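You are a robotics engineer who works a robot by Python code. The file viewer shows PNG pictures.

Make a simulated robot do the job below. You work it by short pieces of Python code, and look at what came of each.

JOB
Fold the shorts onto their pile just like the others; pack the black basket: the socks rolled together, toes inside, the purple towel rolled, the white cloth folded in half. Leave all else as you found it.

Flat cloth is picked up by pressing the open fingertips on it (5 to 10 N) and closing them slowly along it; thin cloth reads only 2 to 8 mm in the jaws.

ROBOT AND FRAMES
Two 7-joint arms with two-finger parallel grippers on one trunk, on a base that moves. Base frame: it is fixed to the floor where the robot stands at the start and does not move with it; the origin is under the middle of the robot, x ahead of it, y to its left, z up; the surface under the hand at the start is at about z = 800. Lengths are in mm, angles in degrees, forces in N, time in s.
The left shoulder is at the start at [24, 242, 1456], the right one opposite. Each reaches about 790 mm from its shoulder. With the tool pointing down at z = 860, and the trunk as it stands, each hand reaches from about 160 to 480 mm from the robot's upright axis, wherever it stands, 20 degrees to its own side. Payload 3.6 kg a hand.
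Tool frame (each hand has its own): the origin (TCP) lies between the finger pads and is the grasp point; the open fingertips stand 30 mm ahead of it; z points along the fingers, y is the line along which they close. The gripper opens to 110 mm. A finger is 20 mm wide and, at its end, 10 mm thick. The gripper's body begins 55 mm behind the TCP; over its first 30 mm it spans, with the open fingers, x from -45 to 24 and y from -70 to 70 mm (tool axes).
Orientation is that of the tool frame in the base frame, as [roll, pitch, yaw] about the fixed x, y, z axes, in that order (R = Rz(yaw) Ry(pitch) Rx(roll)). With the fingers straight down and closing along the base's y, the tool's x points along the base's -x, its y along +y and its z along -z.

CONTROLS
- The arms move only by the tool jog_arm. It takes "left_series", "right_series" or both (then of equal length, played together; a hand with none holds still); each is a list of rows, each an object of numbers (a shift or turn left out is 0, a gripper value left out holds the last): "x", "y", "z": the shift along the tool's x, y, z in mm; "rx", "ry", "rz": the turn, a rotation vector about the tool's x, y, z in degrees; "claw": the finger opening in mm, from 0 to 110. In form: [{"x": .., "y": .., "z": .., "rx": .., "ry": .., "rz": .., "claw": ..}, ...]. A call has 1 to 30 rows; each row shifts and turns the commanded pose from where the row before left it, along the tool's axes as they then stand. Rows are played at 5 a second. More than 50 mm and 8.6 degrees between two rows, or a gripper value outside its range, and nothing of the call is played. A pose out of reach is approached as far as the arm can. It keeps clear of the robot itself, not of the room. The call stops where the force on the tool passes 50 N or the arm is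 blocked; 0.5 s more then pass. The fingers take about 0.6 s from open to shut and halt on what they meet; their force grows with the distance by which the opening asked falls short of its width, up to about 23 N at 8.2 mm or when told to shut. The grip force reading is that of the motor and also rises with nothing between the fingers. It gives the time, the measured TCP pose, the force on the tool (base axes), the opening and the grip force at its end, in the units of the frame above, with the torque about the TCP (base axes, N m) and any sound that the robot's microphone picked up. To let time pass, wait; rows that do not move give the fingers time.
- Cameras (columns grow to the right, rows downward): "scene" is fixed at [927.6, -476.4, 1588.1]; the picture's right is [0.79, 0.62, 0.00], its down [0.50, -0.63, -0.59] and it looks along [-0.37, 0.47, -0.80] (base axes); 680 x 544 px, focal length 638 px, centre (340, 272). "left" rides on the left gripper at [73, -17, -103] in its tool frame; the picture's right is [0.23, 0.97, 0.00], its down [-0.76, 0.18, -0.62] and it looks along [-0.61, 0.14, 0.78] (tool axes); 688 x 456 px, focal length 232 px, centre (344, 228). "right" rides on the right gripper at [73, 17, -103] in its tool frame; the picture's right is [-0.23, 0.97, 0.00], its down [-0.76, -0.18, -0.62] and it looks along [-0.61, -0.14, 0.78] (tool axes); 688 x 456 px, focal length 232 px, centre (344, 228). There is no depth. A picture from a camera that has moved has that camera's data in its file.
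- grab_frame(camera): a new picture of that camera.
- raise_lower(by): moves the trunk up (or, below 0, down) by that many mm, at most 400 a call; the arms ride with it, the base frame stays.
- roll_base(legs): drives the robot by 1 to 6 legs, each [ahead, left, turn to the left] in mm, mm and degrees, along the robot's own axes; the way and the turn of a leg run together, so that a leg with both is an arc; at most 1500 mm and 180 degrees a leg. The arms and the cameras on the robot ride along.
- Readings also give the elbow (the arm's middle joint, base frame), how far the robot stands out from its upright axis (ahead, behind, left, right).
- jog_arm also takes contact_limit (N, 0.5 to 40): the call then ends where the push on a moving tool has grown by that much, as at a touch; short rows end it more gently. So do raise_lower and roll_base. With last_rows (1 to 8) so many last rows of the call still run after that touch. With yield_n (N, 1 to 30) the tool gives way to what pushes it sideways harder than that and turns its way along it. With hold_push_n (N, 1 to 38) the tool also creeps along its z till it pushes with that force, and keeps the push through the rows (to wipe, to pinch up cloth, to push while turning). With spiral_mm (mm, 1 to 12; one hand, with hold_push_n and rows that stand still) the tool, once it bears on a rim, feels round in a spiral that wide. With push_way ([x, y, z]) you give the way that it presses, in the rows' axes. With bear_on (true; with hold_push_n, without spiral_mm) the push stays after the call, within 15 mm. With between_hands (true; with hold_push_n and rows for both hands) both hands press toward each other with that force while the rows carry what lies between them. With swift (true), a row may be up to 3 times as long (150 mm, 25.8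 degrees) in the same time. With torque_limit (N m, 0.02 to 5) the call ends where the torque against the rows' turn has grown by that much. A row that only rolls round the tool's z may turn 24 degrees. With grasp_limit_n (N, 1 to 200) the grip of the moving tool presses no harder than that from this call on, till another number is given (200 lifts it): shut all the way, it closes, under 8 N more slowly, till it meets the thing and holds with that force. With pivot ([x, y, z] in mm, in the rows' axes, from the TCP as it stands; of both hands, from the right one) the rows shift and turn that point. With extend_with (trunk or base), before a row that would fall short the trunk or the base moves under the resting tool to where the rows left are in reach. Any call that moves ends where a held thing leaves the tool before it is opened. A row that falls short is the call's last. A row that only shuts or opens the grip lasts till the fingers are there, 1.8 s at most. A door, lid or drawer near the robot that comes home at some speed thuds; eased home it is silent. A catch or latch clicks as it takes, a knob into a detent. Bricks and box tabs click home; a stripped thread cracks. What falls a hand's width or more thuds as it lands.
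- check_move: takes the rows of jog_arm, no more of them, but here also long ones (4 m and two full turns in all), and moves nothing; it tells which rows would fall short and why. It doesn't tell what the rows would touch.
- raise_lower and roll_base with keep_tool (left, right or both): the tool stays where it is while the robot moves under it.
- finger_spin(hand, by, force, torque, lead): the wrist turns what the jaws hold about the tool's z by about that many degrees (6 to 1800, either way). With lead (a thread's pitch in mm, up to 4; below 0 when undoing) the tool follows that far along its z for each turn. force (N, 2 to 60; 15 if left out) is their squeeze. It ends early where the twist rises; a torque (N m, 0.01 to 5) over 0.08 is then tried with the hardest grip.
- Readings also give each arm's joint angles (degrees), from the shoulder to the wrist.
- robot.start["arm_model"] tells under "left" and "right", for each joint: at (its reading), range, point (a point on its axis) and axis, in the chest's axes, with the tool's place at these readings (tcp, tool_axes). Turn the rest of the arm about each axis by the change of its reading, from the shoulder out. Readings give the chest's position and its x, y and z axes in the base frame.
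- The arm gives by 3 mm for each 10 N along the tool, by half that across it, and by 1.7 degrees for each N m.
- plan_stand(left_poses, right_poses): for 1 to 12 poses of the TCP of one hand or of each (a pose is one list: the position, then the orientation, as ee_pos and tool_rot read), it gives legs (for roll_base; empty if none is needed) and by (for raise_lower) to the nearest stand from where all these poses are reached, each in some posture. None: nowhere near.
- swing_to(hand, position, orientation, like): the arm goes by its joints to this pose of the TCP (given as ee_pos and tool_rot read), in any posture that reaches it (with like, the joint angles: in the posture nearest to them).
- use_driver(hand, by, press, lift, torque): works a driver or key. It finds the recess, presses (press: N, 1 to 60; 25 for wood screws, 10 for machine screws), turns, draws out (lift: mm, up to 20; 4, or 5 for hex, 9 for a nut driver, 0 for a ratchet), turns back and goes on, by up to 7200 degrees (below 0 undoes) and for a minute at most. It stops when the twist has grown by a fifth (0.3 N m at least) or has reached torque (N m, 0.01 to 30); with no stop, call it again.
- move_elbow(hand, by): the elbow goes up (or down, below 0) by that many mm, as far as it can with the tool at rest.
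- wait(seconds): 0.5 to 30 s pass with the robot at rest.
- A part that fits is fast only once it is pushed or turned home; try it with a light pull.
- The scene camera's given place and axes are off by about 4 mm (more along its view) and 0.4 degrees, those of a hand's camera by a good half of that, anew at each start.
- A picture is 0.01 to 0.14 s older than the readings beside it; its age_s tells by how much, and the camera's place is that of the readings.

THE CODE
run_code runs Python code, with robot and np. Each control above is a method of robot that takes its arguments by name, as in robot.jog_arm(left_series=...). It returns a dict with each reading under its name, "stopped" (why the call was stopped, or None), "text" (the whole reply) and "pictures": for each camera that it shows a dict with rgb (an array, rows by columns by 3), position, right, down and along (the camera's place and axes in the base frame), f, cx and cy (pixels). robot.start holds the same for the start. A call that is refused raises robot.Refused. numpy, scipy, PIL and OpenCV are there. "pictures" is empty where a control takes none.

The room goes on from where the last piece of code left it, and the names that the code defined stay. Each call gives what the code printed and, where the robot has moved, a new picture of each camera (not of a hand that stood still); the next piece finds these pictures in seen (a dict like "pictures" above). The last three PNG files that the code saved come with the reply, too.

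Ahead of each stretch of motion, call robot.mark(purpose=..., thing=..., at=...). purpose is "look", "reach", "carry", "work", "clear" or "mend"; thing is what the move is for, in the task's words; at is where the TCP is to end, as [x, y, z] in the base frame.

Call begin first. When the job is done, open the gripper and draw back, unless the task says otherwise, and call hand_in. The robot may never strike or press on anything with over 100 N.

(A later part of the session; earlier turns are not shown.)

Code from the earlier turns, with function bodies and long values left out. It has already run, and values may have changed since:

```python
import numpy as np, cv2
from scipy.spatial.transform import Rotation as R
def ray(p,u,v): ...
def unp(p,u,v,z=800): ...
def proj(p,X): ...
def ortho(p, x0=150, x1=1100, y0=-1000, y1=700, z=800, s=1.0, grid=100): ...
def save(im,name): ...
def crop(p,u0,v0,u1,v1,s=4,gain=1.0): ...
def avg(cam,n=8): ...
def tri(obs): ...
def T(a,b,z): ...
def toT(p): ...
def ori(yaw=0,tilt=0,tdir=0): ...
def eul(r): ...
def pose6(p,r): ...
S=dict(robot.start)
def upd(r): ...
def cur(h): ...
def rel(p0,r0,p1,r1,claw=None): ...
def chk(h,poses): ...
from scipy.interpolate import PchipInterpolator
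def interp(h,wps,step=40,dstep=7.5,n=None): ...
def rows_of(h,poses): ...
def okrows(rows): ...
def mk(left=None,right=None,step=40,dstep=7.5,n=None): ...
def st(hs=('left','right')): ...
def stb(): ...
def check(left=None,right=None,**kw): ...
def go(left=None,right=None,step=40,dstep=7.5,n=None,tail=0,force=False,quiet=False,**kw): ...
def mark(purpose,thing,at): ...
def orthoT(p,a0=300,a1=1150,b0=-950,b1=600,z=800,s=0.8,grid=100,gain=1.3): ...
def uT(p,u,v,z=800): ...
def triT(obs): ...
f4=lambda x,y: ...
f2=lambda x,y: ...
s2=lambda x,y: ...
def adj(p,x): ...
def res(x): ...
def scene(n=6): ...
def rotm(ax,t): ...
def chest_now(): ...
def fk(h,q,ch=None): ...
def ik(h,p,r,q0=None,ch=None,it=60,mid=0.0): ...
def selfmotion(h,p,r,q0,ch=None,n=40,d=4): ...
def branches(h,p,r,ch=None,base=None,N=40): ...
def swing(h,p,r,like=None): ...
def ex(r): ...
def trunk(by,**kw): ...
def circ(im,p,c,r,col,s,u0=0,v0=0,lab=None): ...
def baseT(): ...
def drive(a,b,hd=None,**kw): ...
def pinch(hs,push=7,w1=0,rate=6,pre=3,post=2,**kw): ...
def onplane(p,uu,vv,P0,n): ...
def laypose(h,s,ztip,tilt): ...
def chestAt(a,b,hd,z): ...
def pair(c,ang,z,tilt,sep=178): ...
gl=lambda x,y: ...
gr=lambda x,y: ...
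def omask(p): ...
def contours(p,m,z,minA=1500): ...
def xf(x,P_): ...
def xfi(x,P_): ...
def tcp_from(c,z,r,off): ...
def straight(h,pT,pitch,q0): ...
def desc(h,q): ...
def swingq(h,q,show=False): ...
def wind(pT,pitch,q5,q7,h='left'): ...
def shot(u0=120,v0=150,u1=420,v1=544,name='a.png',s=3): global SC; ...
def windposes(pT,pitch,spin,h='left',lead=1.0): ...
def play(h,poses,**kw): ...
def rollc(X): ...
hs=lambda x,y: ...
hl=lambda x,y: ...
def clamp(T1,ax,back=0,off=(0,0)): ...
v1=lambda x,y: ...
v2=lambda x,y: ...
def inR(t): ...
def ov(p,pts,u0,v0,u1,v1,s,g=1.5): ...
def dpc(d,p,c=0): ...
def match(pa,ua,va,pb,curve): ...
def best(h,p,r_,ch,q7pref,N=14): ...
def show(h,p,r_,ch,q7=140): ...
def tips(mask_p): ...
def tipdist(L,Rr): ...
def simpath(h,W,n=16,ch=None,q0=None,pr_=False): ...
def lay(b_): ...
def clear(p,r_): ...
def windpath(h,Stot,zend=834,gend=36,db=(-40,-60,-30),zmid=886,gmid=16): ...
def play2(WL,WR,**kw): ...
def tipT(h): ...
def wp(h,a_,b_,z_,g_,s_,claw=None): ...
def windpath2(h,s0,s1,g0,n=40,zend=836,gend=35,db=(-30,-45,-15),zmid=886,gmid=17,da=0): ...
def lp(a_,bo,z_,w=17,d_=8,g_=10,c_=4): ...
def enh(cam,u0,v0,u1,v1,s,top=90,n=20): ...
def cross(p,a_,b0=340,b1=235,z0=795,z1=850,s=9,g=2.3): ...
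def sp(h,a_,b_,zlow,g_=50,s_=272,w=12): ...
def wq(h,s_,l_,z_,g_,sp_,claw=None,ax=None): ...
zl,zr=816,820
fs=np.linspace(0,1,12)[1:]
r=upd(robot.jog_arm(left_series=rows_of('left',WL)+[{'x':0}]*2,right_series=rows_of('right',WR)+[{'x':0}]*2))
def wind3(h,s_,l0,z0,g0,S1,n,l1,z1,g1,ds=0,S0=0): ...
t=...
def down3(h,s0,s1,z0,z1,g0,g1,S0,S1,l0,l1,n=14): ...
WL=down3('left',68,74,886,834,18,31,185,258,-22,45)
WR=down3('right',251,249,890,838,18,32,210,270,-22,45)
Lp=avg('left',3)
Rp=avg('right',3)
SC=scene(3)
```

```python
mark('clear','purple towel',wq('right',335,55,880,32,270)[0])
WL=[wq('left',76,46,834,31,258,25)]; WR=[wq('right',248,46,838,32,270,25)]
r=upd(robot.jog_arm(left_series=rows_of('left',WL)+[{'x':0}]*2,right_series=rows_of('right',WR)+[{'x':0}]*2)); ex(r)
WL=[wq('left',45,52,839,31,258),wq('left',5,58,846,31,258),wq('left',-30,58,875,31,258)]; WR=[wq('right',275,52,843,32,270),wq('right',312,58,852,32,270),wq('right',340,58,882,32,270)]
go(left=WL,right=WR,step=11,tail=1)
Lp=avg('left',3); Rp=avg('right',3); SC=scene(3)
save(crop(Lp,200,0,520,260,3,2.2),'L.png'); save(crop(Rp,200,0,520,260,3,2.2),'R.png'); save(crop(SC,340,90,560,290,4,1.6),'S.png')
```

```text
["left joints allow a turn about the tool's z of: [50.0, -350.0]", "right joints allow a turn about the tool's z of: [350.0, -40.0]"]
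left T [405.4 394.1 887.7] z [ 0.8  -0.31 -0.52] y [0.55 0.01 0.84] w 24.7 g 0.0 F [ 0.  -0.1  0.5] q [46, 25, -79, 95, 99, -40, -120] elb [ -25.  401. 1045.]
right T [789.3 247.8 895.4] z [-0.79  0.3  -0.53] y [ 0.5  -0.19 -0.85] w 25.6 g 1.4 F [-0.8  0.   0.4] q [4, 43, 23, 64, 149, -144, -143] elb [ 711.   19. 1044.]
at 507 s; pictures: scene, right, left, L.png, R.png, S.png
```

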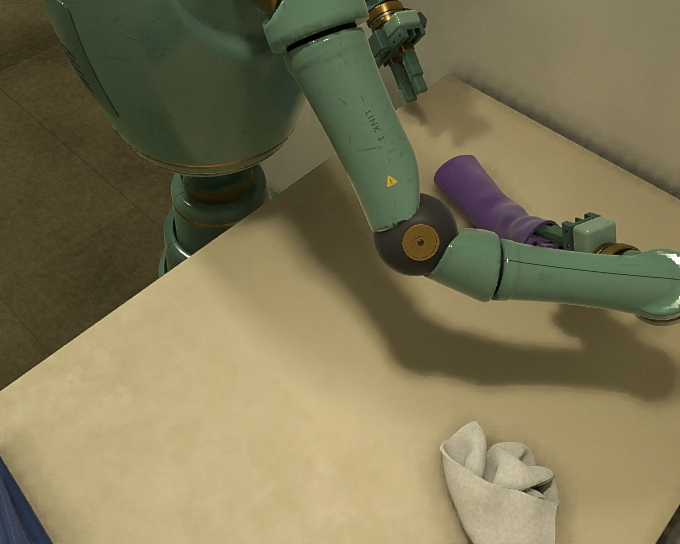

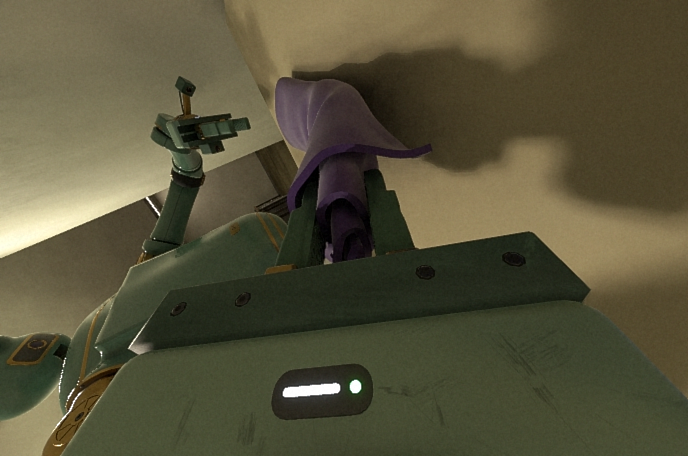

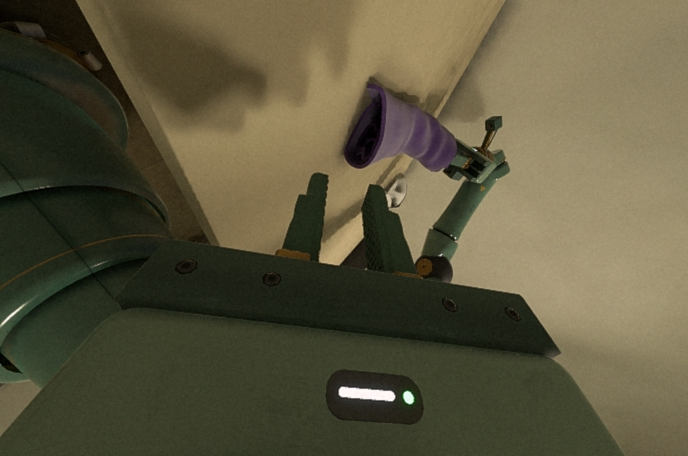

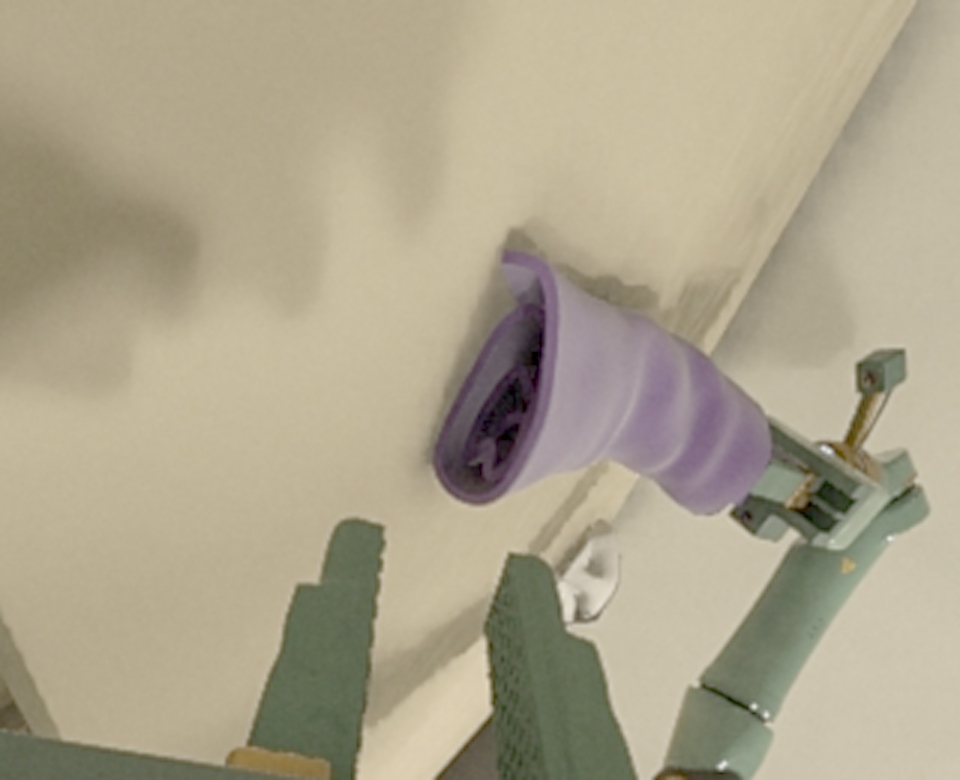

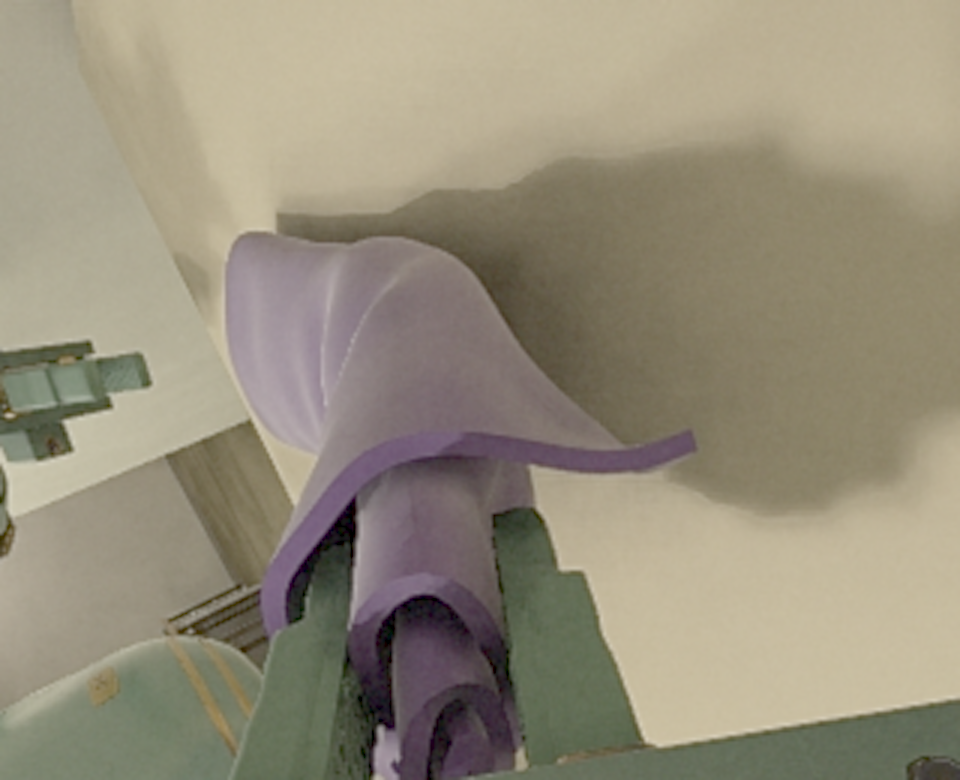

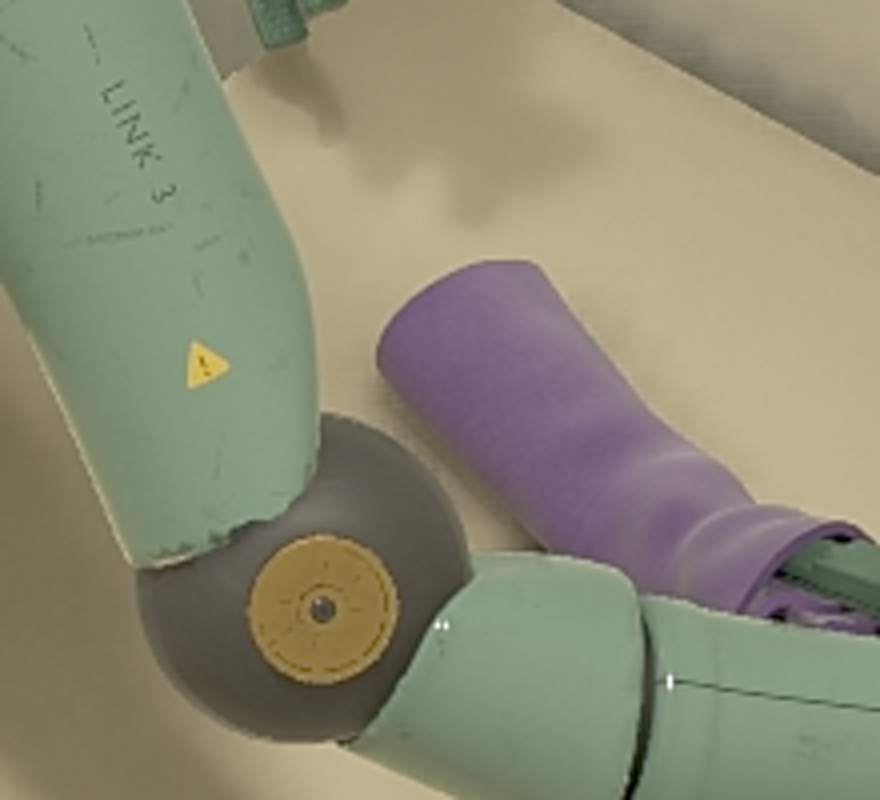

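```python
mark('mend','purple towel',wq('right',338,115,836,40,215)[0])
r=upd(robot.jog_arm(right_series=[{'claw':0},{'x':0}])); ex(r)
W=[wq('right',338,62,884,34,245),wq('right',337,80,868,37,225),wq('right',335,115,838,40,215)]
print([round(clear(p_,r_)) for p_,r_,_ in interp('right',W,n=10)])
go(right=W,step=11,tail=1)
Lp=avg('left',3); Rp=avg('right',3); SC=scene(3)
save(crop(Lp,300,40,520,220,4,2.2),'L.png'); save(crop(Rp,200,0,520,260,3,2.2),'R.png'); save(crop(SC,400,110,620,310,4,1.6),'S.png')
```

```text
[865, 866, 866, 867, 868, 868, 866, 860, 849, 832]
["right joints allow a turn about the tool's z of: [300.0, -80.0]"]
right T [803.7 303.  854. ] z [-0.72  0.28 -0.64] y [ 0.05 -0.9  -0.44] w 16.2 g 15.7 F [-1.  -0.7  2.5] q [19, 44, 6, 50, 131, -126, -107] elb [ 725.   73. 1057.]
at 511 s; pictures: scene, right, L.png, R.png, S.png
```

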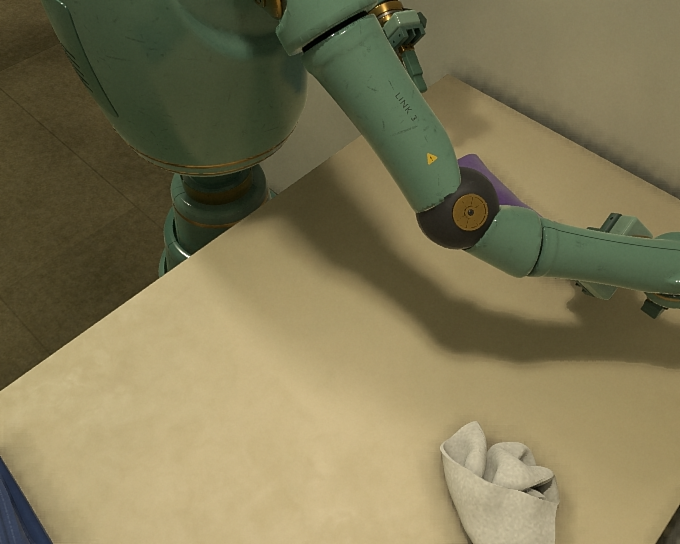

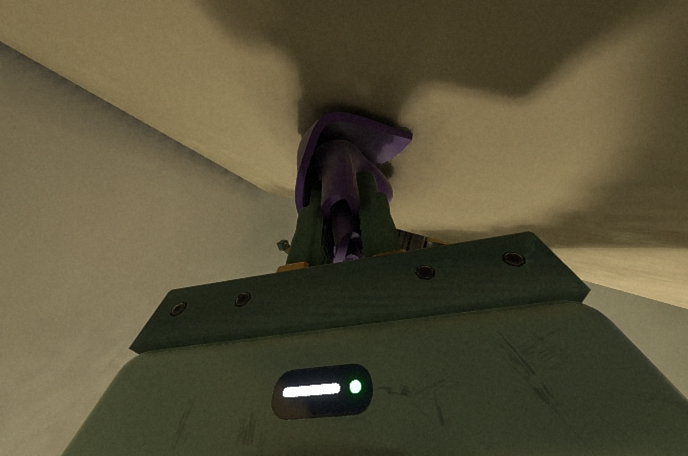

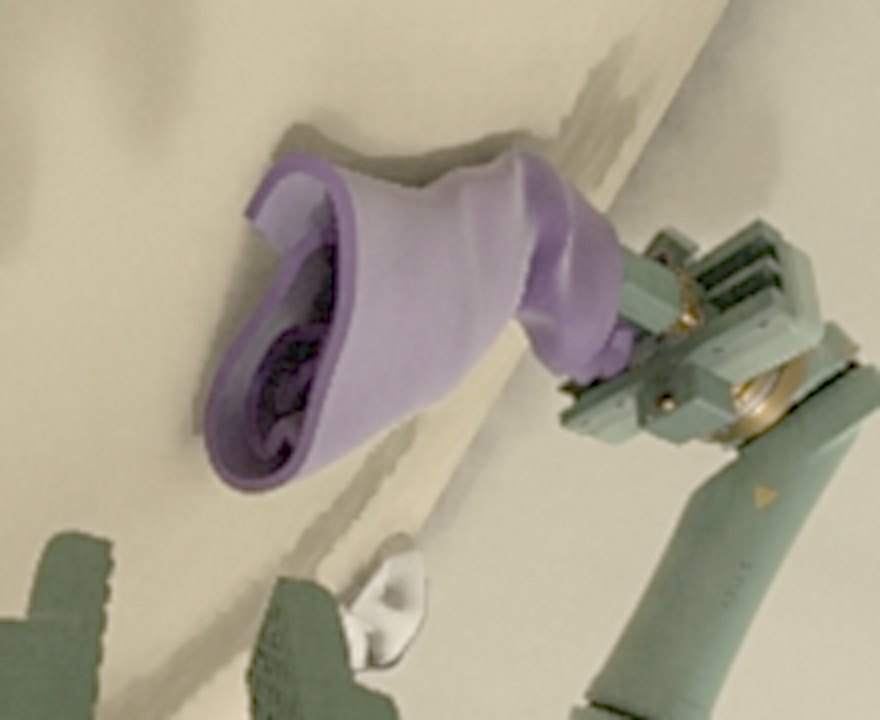

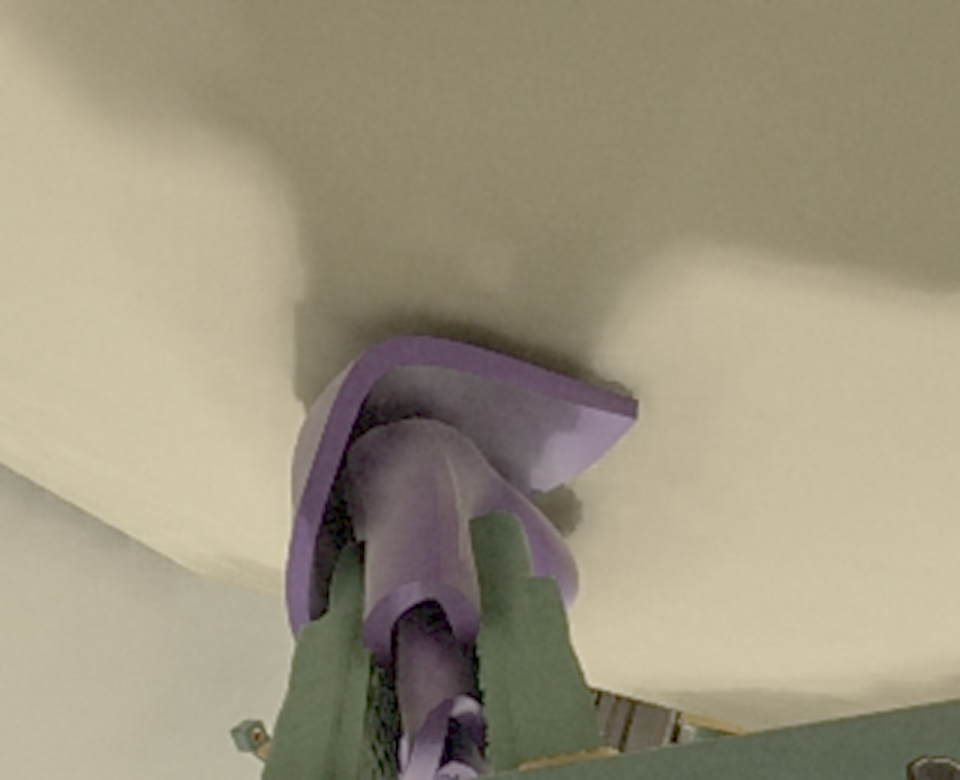

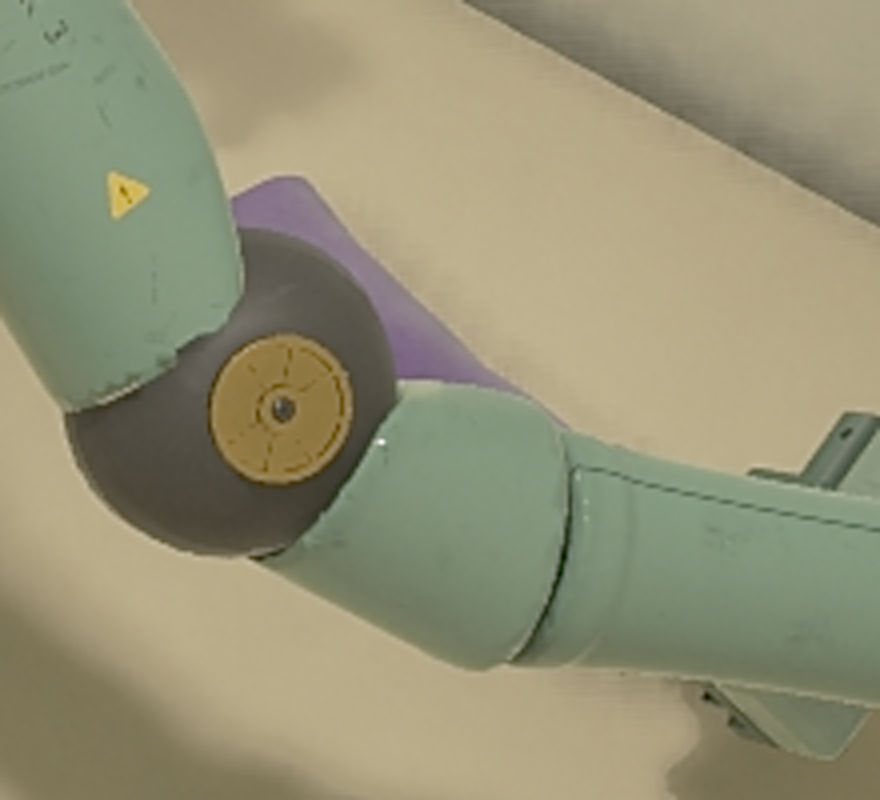

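```python
pr,rr=cur('right'); p1=pr+rr.apply([0,11,0])+np.array([0,0,3.])
W=[(p1+rr.apply([0,0,-25])+np.array([0,0,-4.]),rr),(p1+rr.apply([0,0,-75]),rr)]
print(check(right=[(p1,rr)]+W))
mark('clear','purple towel',W[-1][0])
go(right=[(p1,rr,48)],n=3,tail=2,quiet=True)
go(right=W,step=14,tail=1)
Lp=avg('left',3); Rp=avg('right',3); SC=scene(3)
save(crop(Lp,300,40,520,220,4,2.2),'L.png'); save(crop(Rp,200,0,520,260,3,2.2),'R.png'); save(crop(SC,400,110,620,310,4,1.6),'S.png')
```

```text
every row is in reach
["right joints allow a turn about the tool's z of: [300.0, -80.0]"]
["right joints allow a turn about the tool's z of: [290.0, -80.0]"]
right T [858.5 272.5 899.7] z [-0.72  0.28 -0.64] y [ 0.05 -0.89 -0.44] w 48.2 g 0.2 F [-1.1  0.1  0.7] q [25, 52, 4, 41, 141, -137, -105] elb [ 754.   76. 1096.]
at 516 s; pictures: scene, right, L.png, R.png, S.png
```

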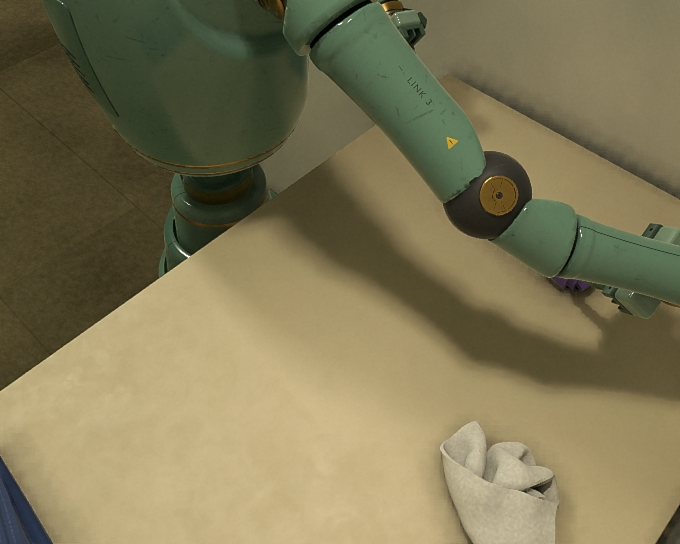

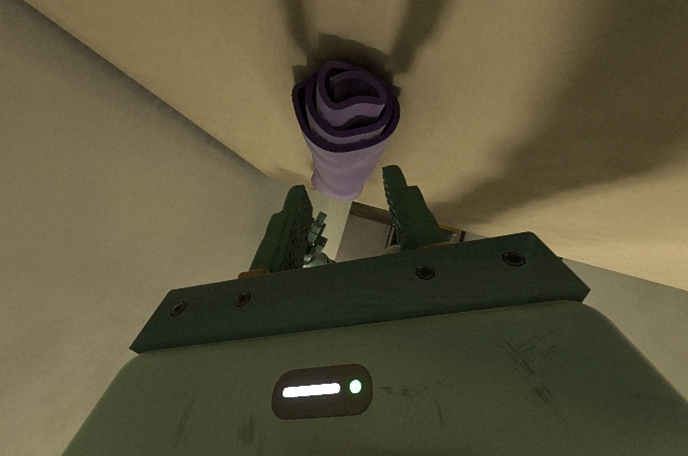

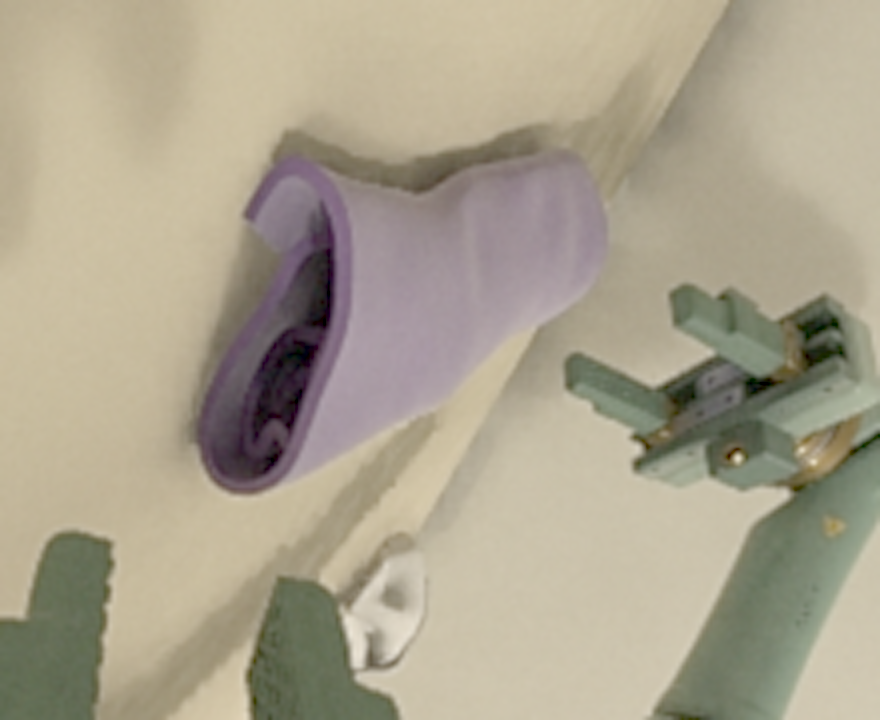

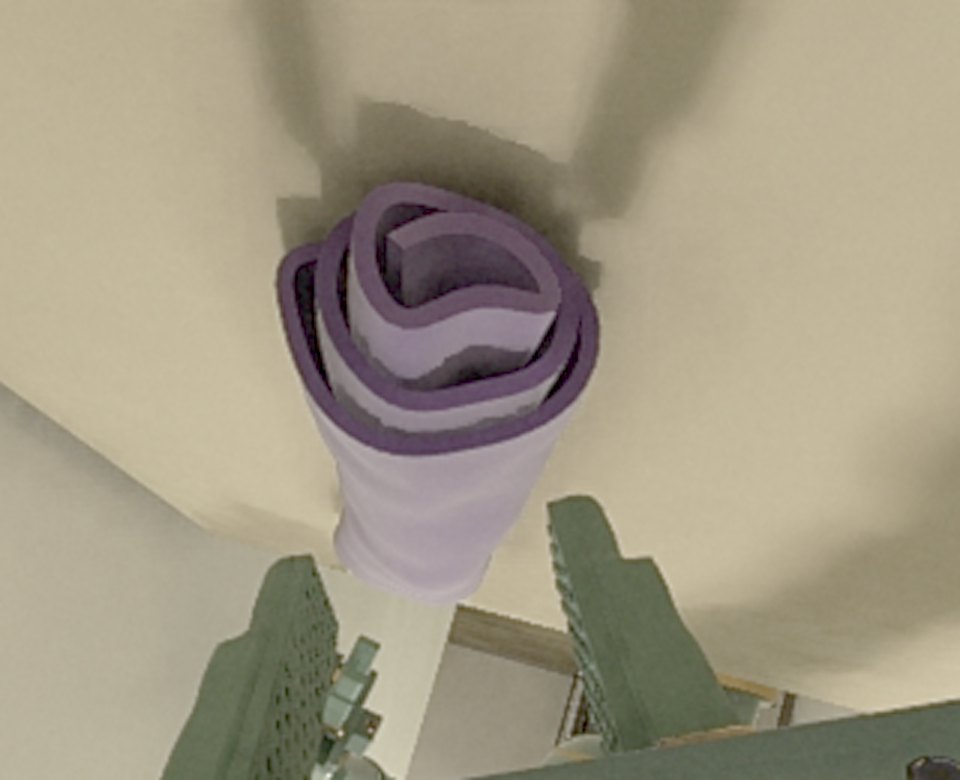

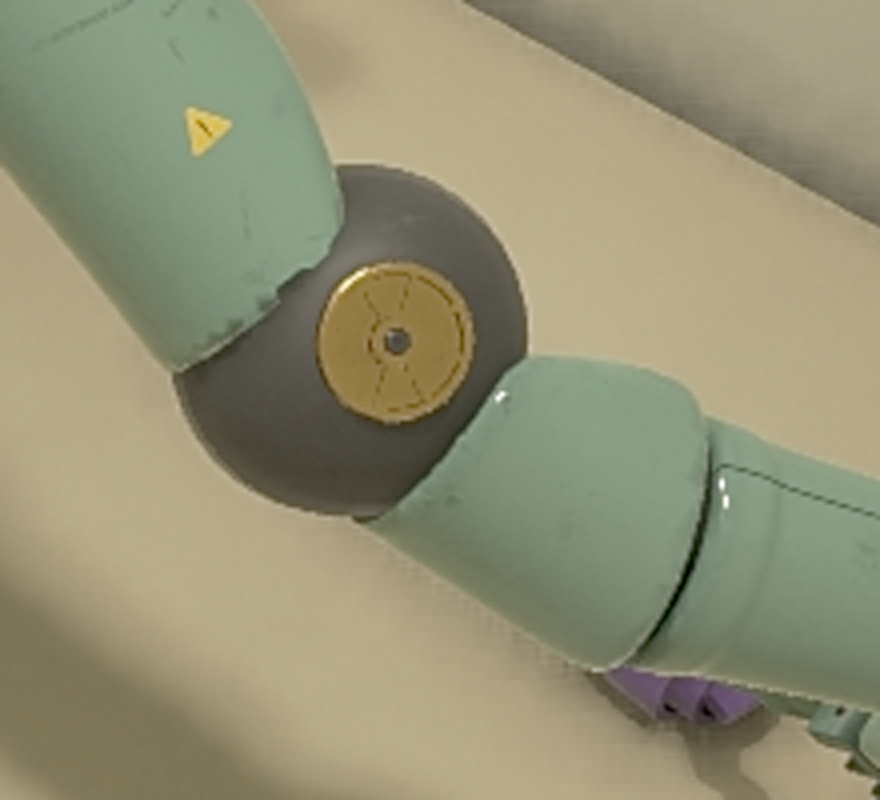

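```python
print(uT(Lp,350,163,812),uT(Lp,362,94,802),uT(Rp,333,62,803))
tg=T(690,300,1000); rg=dpc(167,-90,0)
q1,err,pts=ik('right',tg,rg,[20,30,-20,80,100,-130,100],it=200); print(err,desc('right',q1))
q0=np.array(S['right_joint angles'])
for f in np.linspace(0,1,7):
    q=q0+(q1-q0)*f; p_,Rm,_,_=fk('right',q); print('   ',desc('right',q),round(clear(p_,R.from_matrix(Rm))))
```

```text
[554.7 294.5 812. ] [552.6 380.  802. ] [845.1 311.2 803. ]
0.14449055367882474 [18, 69, -18, 126, 114, -122, 170] tcp [ 690.  300. 1000.] elb [ 784.   28. 1155.] dir 129 pitch -89 cam -38 px [530. 138.]
    [25, 52, 4, 41, 141, -137, -105] tcp [858. 272. 900.] elb [ 754.   76. 1096.] dir 159 pitch -40 cam 145 px [602. 263.] 878
    [24, 55, 0, 55, 137, -135, -59] tcp [856. 289. 925.] elb [ 761.   68. 1104.] dir 166 pitch -50 cam -174 px [613. 244.] 927
    [22, 58, -4, 69, 132, -132, -13] tcp [842. 304. 948.] elb [ 766.   59. 1114.] dir 173 pitch -60 cam -131 px [616. 221.] 961
    [21, 61, -7, 83, 127, -130, 33] tcp [817. 315. 966.] elb [ 771.   51. 1123.] dir -178 pitch -69 cam -88 px [608. 198.] 992
    [20, 63, -11, 98, 123, -127, 78] tcp [781. 319. 981.] elb [ 776.   43. 1134.] dir -169 pitch -78 cam -45 px [591. 175.] 1017
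    [19, 66, -14, 112, 118, -125, 124] tcp [739. 315. 991.] elb [ 780.   36. 1144.] dir -159 pitch -84 cam 0 px [564. 155.] 1042
    [18, 69, -18, 126, 114, -122, 170] tcp [ 690.  300. 1000.] elb [ 784.   28. 1155.] dir 129 pitch -89 cam -38 px [530. 138.] 1055
at 516 s; pictures: none, as the robot has not moved
```

```python
for tilt in (0,15):
    for z_ in (960,838):
        print('tilt',tilt,z_); show('right',T(700,322,z_),ori(-5,tilt,0 if tilt else 0),chest_now(),120)
ch=chestAt(243,-385,35,1291)
for tilt in (12,20,28):
    print('basket',tilt); show('right',T(955,-650,842),ori(90,tilt,0),ch,-30); show('right',T(990,-650,960),ori(90,tilt+10,0),ch,-30)
```

```text
tilt 0 960
    right [14, 54, -12, 118, 108, -135, 160] elb [ 748.   44. 1085.] wr [ 700.  322. 1150.]
    right [25, 68, -31, 118, 104, -112, 154] elb [ 784.   45. 1151.] wr [ 700.  322. 1150.]
    right [58, 76, -71, 118, 103, -95, 150] elb [ 801.   58. 1212.] wr [ 700.  322. 1150.]
tilt 0 838
    right [5, 34, -4, 104, 77, -124, 134] elb [ 665.   36. 1004.] wr [ 700.  322. 1028.]
    right [17, 58, -35, 104, 83, -97, 140] elb [ 753.   45. 1092.] wr [ 700.  322. 1028.]
    right [46, 67, -76, 104, 85, -77, 142] elb [ 786.   79. 1160.] wr [ 700.  322. 1028.]
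tilt 15 960
    right [25, 61, -32, 124, 97, -132, 170] elb [ 770.   59. 1120.] wr [ 651.  322. 1143.]
    right [29, 64, -38, 124, 96, -127, 169] elb [ 777.   62. 1135.] wr [ 651.  322. 1143.]
    right [61, 72, -77, 124, 94, -109, 168] elb [ 798.   80. 1202.] wr [ 651.  322. 1143.]
tilt 15 838
    right [4, 32, -10, 109, 60, -125, 140] elb [653.  34. 997.] wr [ 651.  322. 1021.]
    right [20, 55, -43, 109, 70, -106, 155] elb [ 747.   56. 1083.] wr [ 651.  322. 1021.]
    right [49, 63, -82, 109, 73, -90, 161] elb [ 780.   97. 1150.] wr [ 651.  322. 1021.]
basket 12
    right [25, 39, 11, 51, 55, -87, -61] elb [ 631. -655. 1079.] wr [ 916. -650. 1028.]
    right [28, 53, -23, 51, 77, -73, -53] elb [ 646. -696. 1122.] wr [ 916. -650. 1028.]
    right [44, 63, -65, 51, 96, -58, -52] elb [ 669. -705. 1170.] wr [ 916. -650. 1028.]
    right [24, 44, 15, 68, 60, -97, -51] elb [ 634. -679. 1095.] wr [ 919. -650. 1136.]
    right [25, 64, -17, 69, 79, -78, -43] elb [ 644. -737. 1165.] wr [ 919. -650. 1136.]
    right [50, 75, -62, 69, 90, -62, -41] elb [ 661. -747. 1226.] wr [ 919. -650. 1136.]
basket 20
    right [18, 36, 18, 60, 49, -80, -62] elb [ 603. -659. 1057.] wr [ 890. -650. 1021.]
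    right [19, 56, -21, 60, 71, -63, -49] elb [ 628. -720. 1120.] wr [ 890. -650. 1021.]
    right [40, 67, -66, 60, 85, -46, -44] elb [ 659. -726. 1177.] wr [ 890. -650. 1021.]
    right [19, 40, 22, 76, 53, -90, -55] elb [ 612. -677. 1072.] wr [ 895. -650. 1125.]
    right [16, 67, -15, 76, 71, -67, -39] elb [ 630. -756. 1170.] wr [ 895. -650. 1125.]
    right [46, 78, -63, 76, 78, -51, -33] elb [ 651. -761. 1233.] wr [ 895. -650. 1125.]
basket 28
    right [14, 31, 24, 67, 42, -73, -66] elb [ 578. -656. 1038.] wr [ 866. -650. 1010.]
    right [13, 58, -21, 67, 61, -52, -42] elb [ 614. -737. 1123.] wr [ 866. -650. 1010.]
    right [36, 69, -67, 67, 68, -37, -31] elb [ 651. -739. 1182.] wr [ 866. -650. 1010.]
    right [15, 35, 27, 81, 45, -82, -60] elb [ 590. -669. 1051.] wr [ 873. -650. 1110.]
    right [9, 70, -14, 81, 60, -55, -32] elb [ 619. -771. 1178.] wr [ 873. -650. 1110.]
    right [42, 81, -64, 81, 62, -42, -21] elb [ 643. -770. 1238.] wr [ 873. -650. 1110.]
at 516 s; pictures: none, as the robot has not moved
```

```python
tg=T(700,322,945); rg=ori(-5)
q1,err,pts=ik('right',tg,rg,[18,58,-20,117,105,-125,156],it=200); print(err,desc('right',q1))
mark('reach','purple towel',T(700,322,838))
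swing('right',tg,rg,q1)
Rp=avg('right',4); Lp=avg('left',3); SC=scene(3)
save(np.hstack([orthoT(Rp,500,900,200,440,825,2,50),orthoT(Lp,500,900,200,440,825,2,50),orthoT(SC,500,900,200,440,825,2,50)]),'O.png')
```

```text
0.004187509045113226 [16, 59, -18, 117, 103, -123, 155] tcp [700. 322. 945.] elb [ 760.   41. 1103.] dir -52 pitch -89 cam 133 px [535. 164.]
right T [699.8 321.7 945. ] z [ 0.  0. -1.] y [0.09 1.   0.  ] w 48.2 g 0.1 F [0.4 0.1 0.3] q [18, 62, -22, 118, 102, -118, 154] elb [ 769.   41. 1120.]
at 520 s; pictures: scene, right, O.png
```

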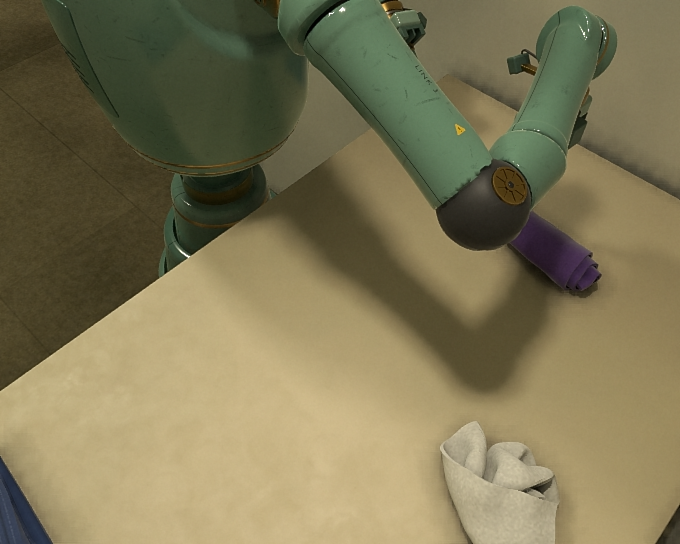

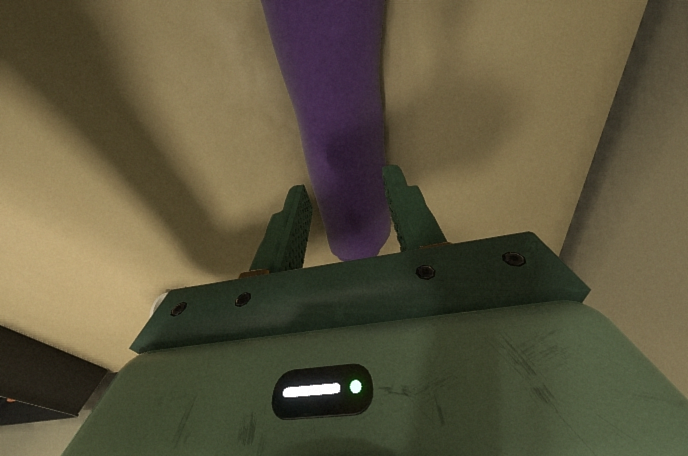

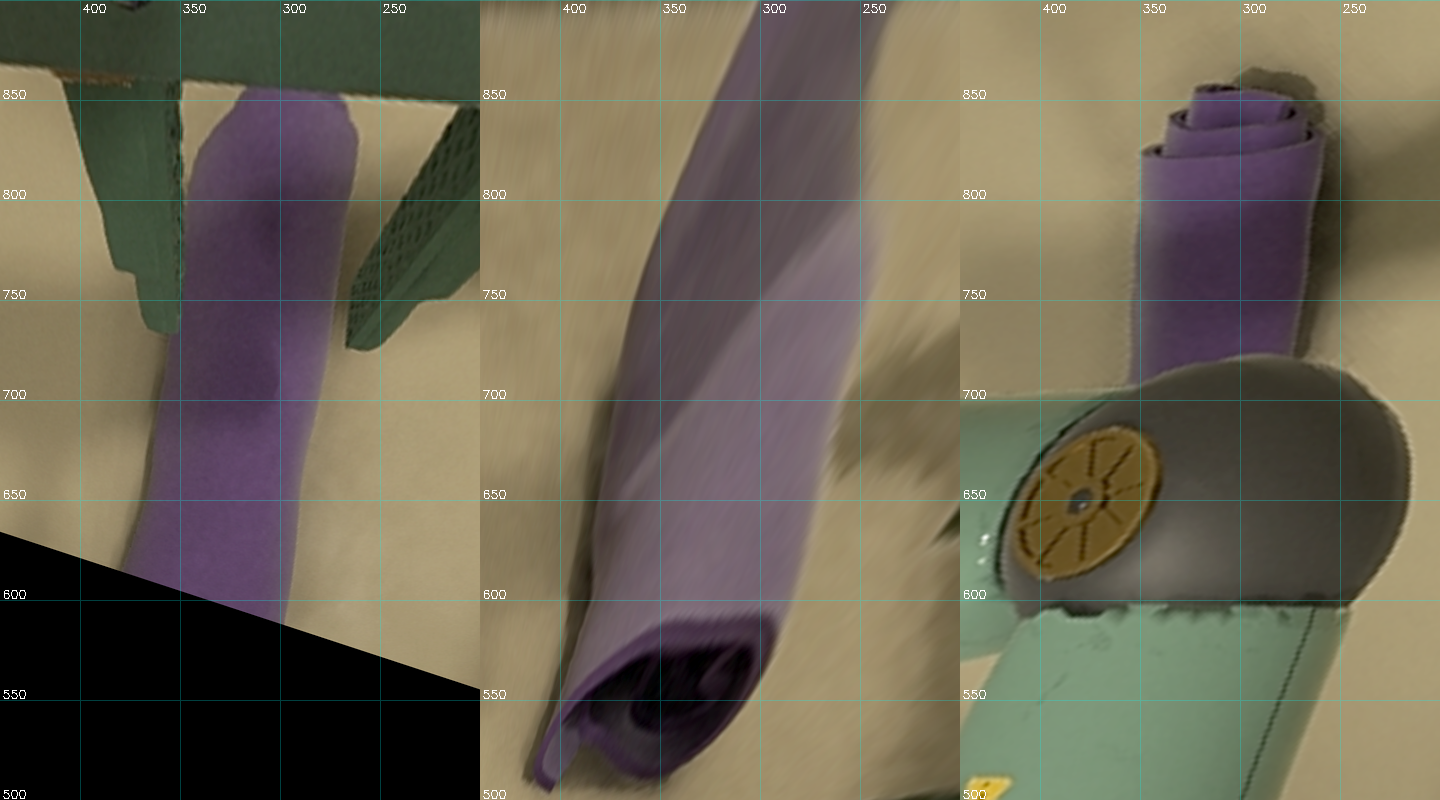

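```python
rg=ori(-9)
go(right=[(T(699,322,895),rg,98),(T(699,322,842),rg,98)],step=26,tail=1,quiet=True)
r=upd(robot.jog_arm(right_series=[{'claw':c} for c in (85,72,59,46,33,0)]+[{'x':0}]*2,grasp_limit_n=10)); ex(r); st(['right'])
mark('carry','purple towel',T(955,-650,845))
go(right=[(T(695,316,900),rg),(T(670,290,975),ori(25))],step=22,tail=2)
Rp=avg('right',3); Lp=avg('left',3); SC=scene(3)
save(crop(Lp,300,40,560,260,4,2.0),'L.png')
```

```text
["right joints allow a turn about the tool's z of: [30.0, -310.0]"]
right T [698.  322.3 842.2] z [-0.   -0.01 -1.  ] y [ 0.15  0.99 -0.01] w 31.8 g 8.9 F [0.6 0.2 1.7] q [11, 51, -23, 105, 83, -107, 144] elb [ 731.   37. 1063.]
["right joints allow a turn about the tool's z of: [40.0, -320.0]"]
right T [671.  288.8 974.4] z [-0.  0. -1.] y [-0.42  0.91  0.  ] w 26.0 g 7.3 F [ 0.3  0.1 -0.2] q [13, 68, -18, 129, 107, -118, 132] elb [ 779.   20. 1146.]
at 529 s; pictures: scene, right, L.png
```

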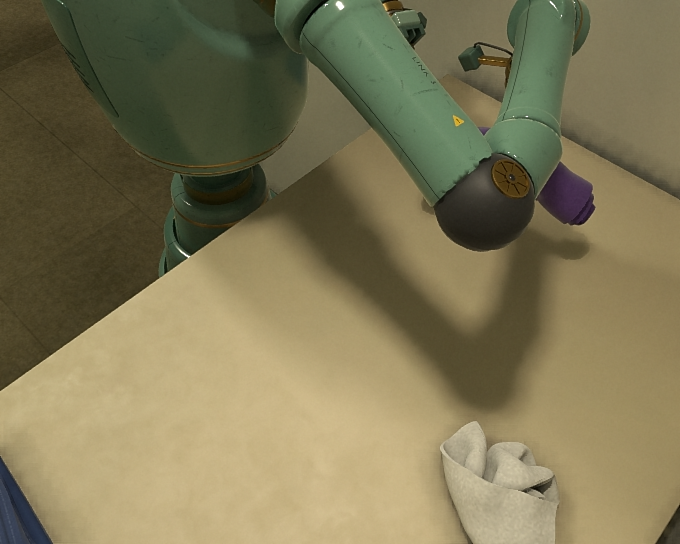

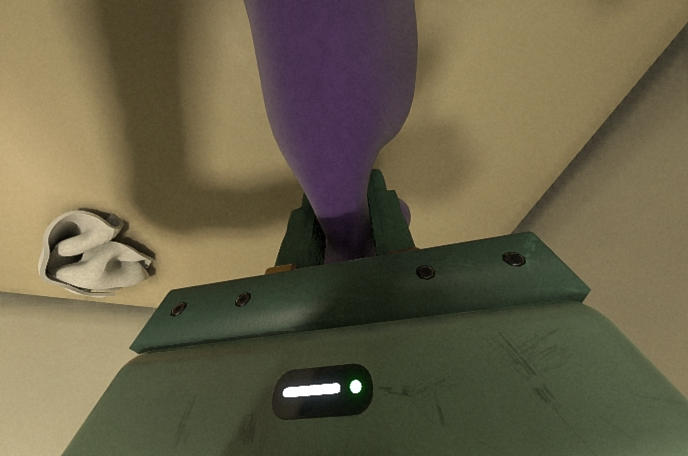

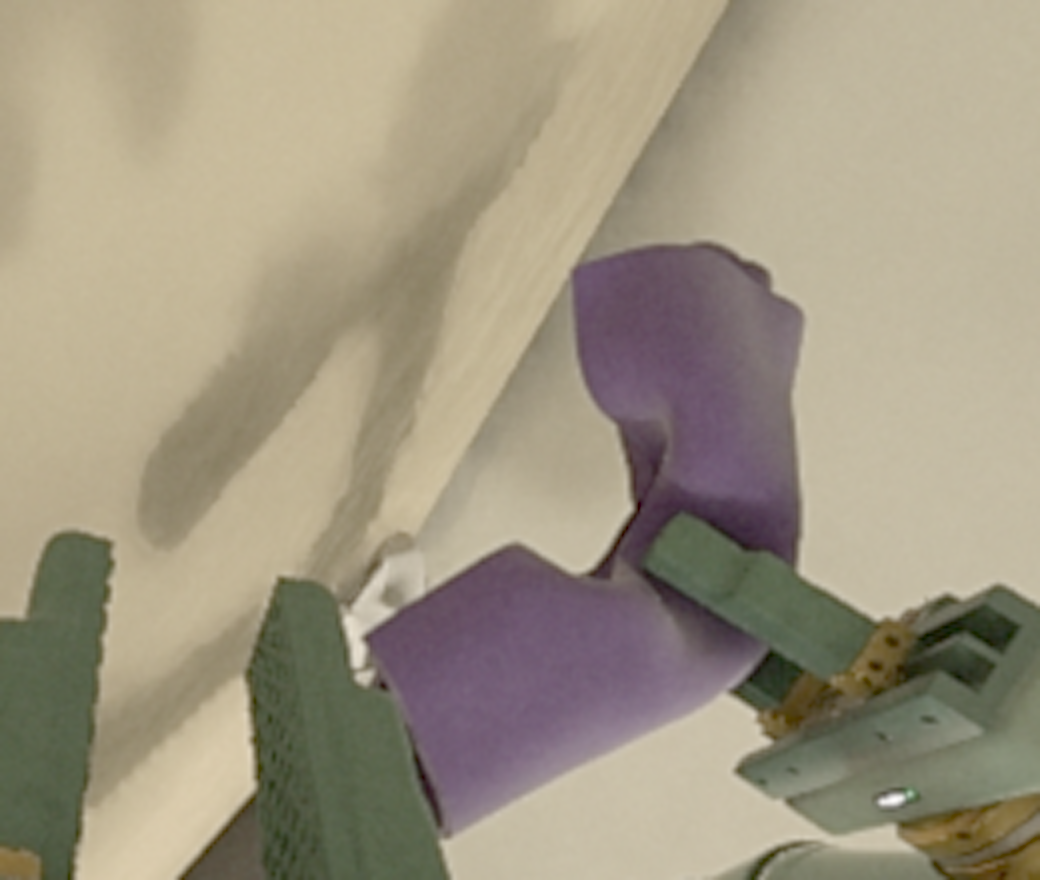

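```python
def drives(wps,**kw):
    a0,b0,h0=baseT(); legs=[]
    for a_,b_,hd in wps:
        dh=np.radians(hd-h0); c,s_=np.cos(np.radians(h0)),np.sin(np.radians(h0))
        d_=np.array([c*(a_-a0)+s_*(b_-b0),-s_*(a_-a0)+c*(b_-b0)])
        if abs(dh)>1e-3:
            M=np.array([[np.sin(dh),-(1-np.cos(dh))],[1-np.cos(dh),np.sin(dh)]])/dh; d_=np.linalg.solve(M,d_)
        legs.append([float(d_[0]),float(d_[1]),float(hd-h0)]); a0,b0,h0=a_,b_,hd
    r=upd(robot.roll_base(legs=legs,**kw)); ex(r); st(); stb(); return r
trunk(30)
drives([(205,-150,55),(241,-385,35)])
Rp=avg('right',3); Lp=avg('left',3)
```

```text
left T [406.4 394.3 917.4] z [ 0.8  -0.31 -0.52] y [0.55 0.01 0.84] w 24.7 g 0.1 F [ 0.1 -0.2  0.9] q [38, 23, -68, 94, 97, -50, -120] elb [ -21.  371. 1052.]
right T [ 671.1  289.  1003.8] z [-0.  0. -1.] y [-0.42  0.91  0.  ] w 26.0 g 8.2 F [0.4 0.1 0.2] q [34, 77, -46, 128, 104, -103, 128] elb [ 795.   29. 1227.]
base [245.5  65.8   0. ] hd 74.2 chest [ 252.   94. 1296.] bow 3.9 trunk [-410.0, 353.0] out [460.0, 300.0, 410.0, 610.0] t 531.2
left T [ 570.9 -236.7  917.3] z [ 0.41 -0.75 -0.52] y [ 0.43 -0.34  0.84] w 24.7 g 0.2 F [ 0.2 -0.3  0.6] q [38, 23, -68, 94, 97, -50, -120] elb [ 229.   21. 1053.]
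right T [ 705.6 -487.6 1004.8] z [ 0.  0. -1.] y [0.26 0.96 0.  ] w 24.7 g 8.1 F [-0.4 -0.2  0.1] q [34, 77, -46, 128, 104, -103, 128] elb [ 632. -767. 1226.]
base [ 242.5 -380.5    0. ] hd 34.6 chest [ 259. -367. 1296.] bow 3.9 trunk [-409.0, 354.0] out [460.0, 330.0, 410.0, 610.0] t 535.0
at 535 s; pictures: scene, right, left
```

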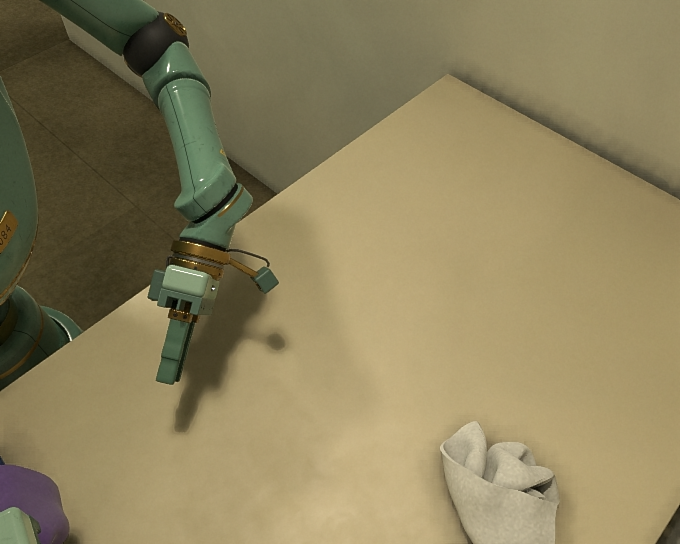

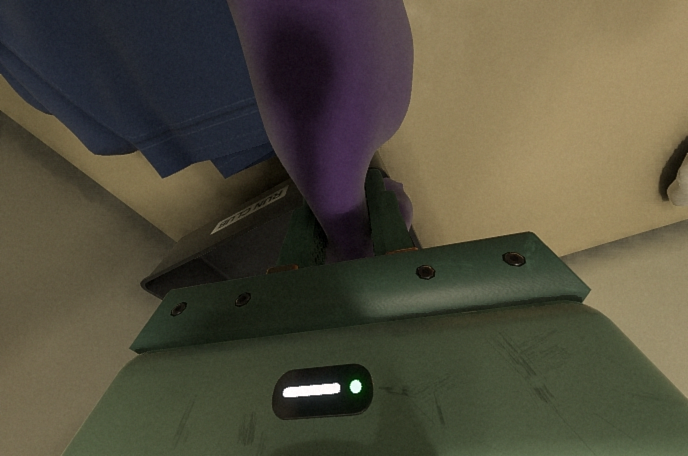

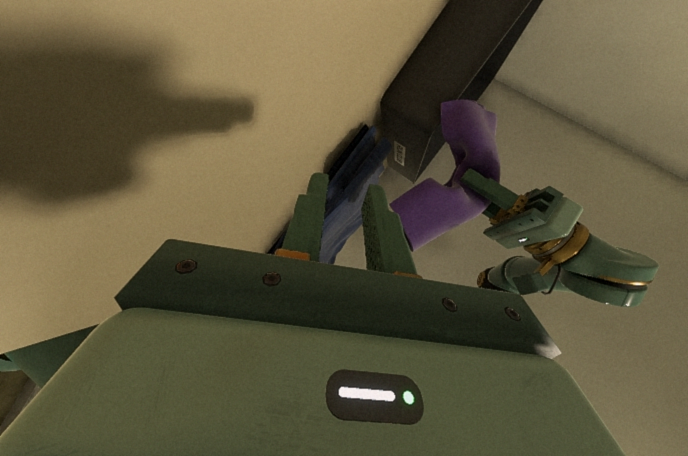

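```python
st()
stb()
import inspect
```

```text
left T [ 570.9 -236.7  917.3] z [ 0.41 -0.75 -0.52] y [ 0.43 -0.34  0.84] w 24.7 g 0.2 F [ 0.2 -0.3  0.6] q [38, 23, -68, 94, 97, -50, -120] elb [ 229.   21. 1053.]
right T [ 705.6 -487.6 1004.8] z [ 0.  0. -1.] y [0.26 0.96 0.  ] w 24.7 g 8.1 F [-0.4 -0.2  0.1] q [34, 77, -46, 128, 104, -103, 128] elb [ 632. -767. 1226.]
base [ 242.5 -380.5    0. ] hd 34.6 chest [ 259. -367. 1296.] bow 3.9 trunk [-409.0, 354.0] out [460.0, 330.0, 410.0, 610.0] t 535.0
at 535 s; pictures: none, as the robot has not moved
```

```python
pl=avg('left'); pr=avg('right'); ps=avg('scene')
save(crop(pl,0,0,688,456,2,1.3),'l.png'); save(crop(pr,0,0,688,456,2,1.3),'r.png'); save(crop(ps,0,0,680,544,2,1.2),'s.png')
```

```text
at 537 s; pictures: l.png, r.png, s.png
```

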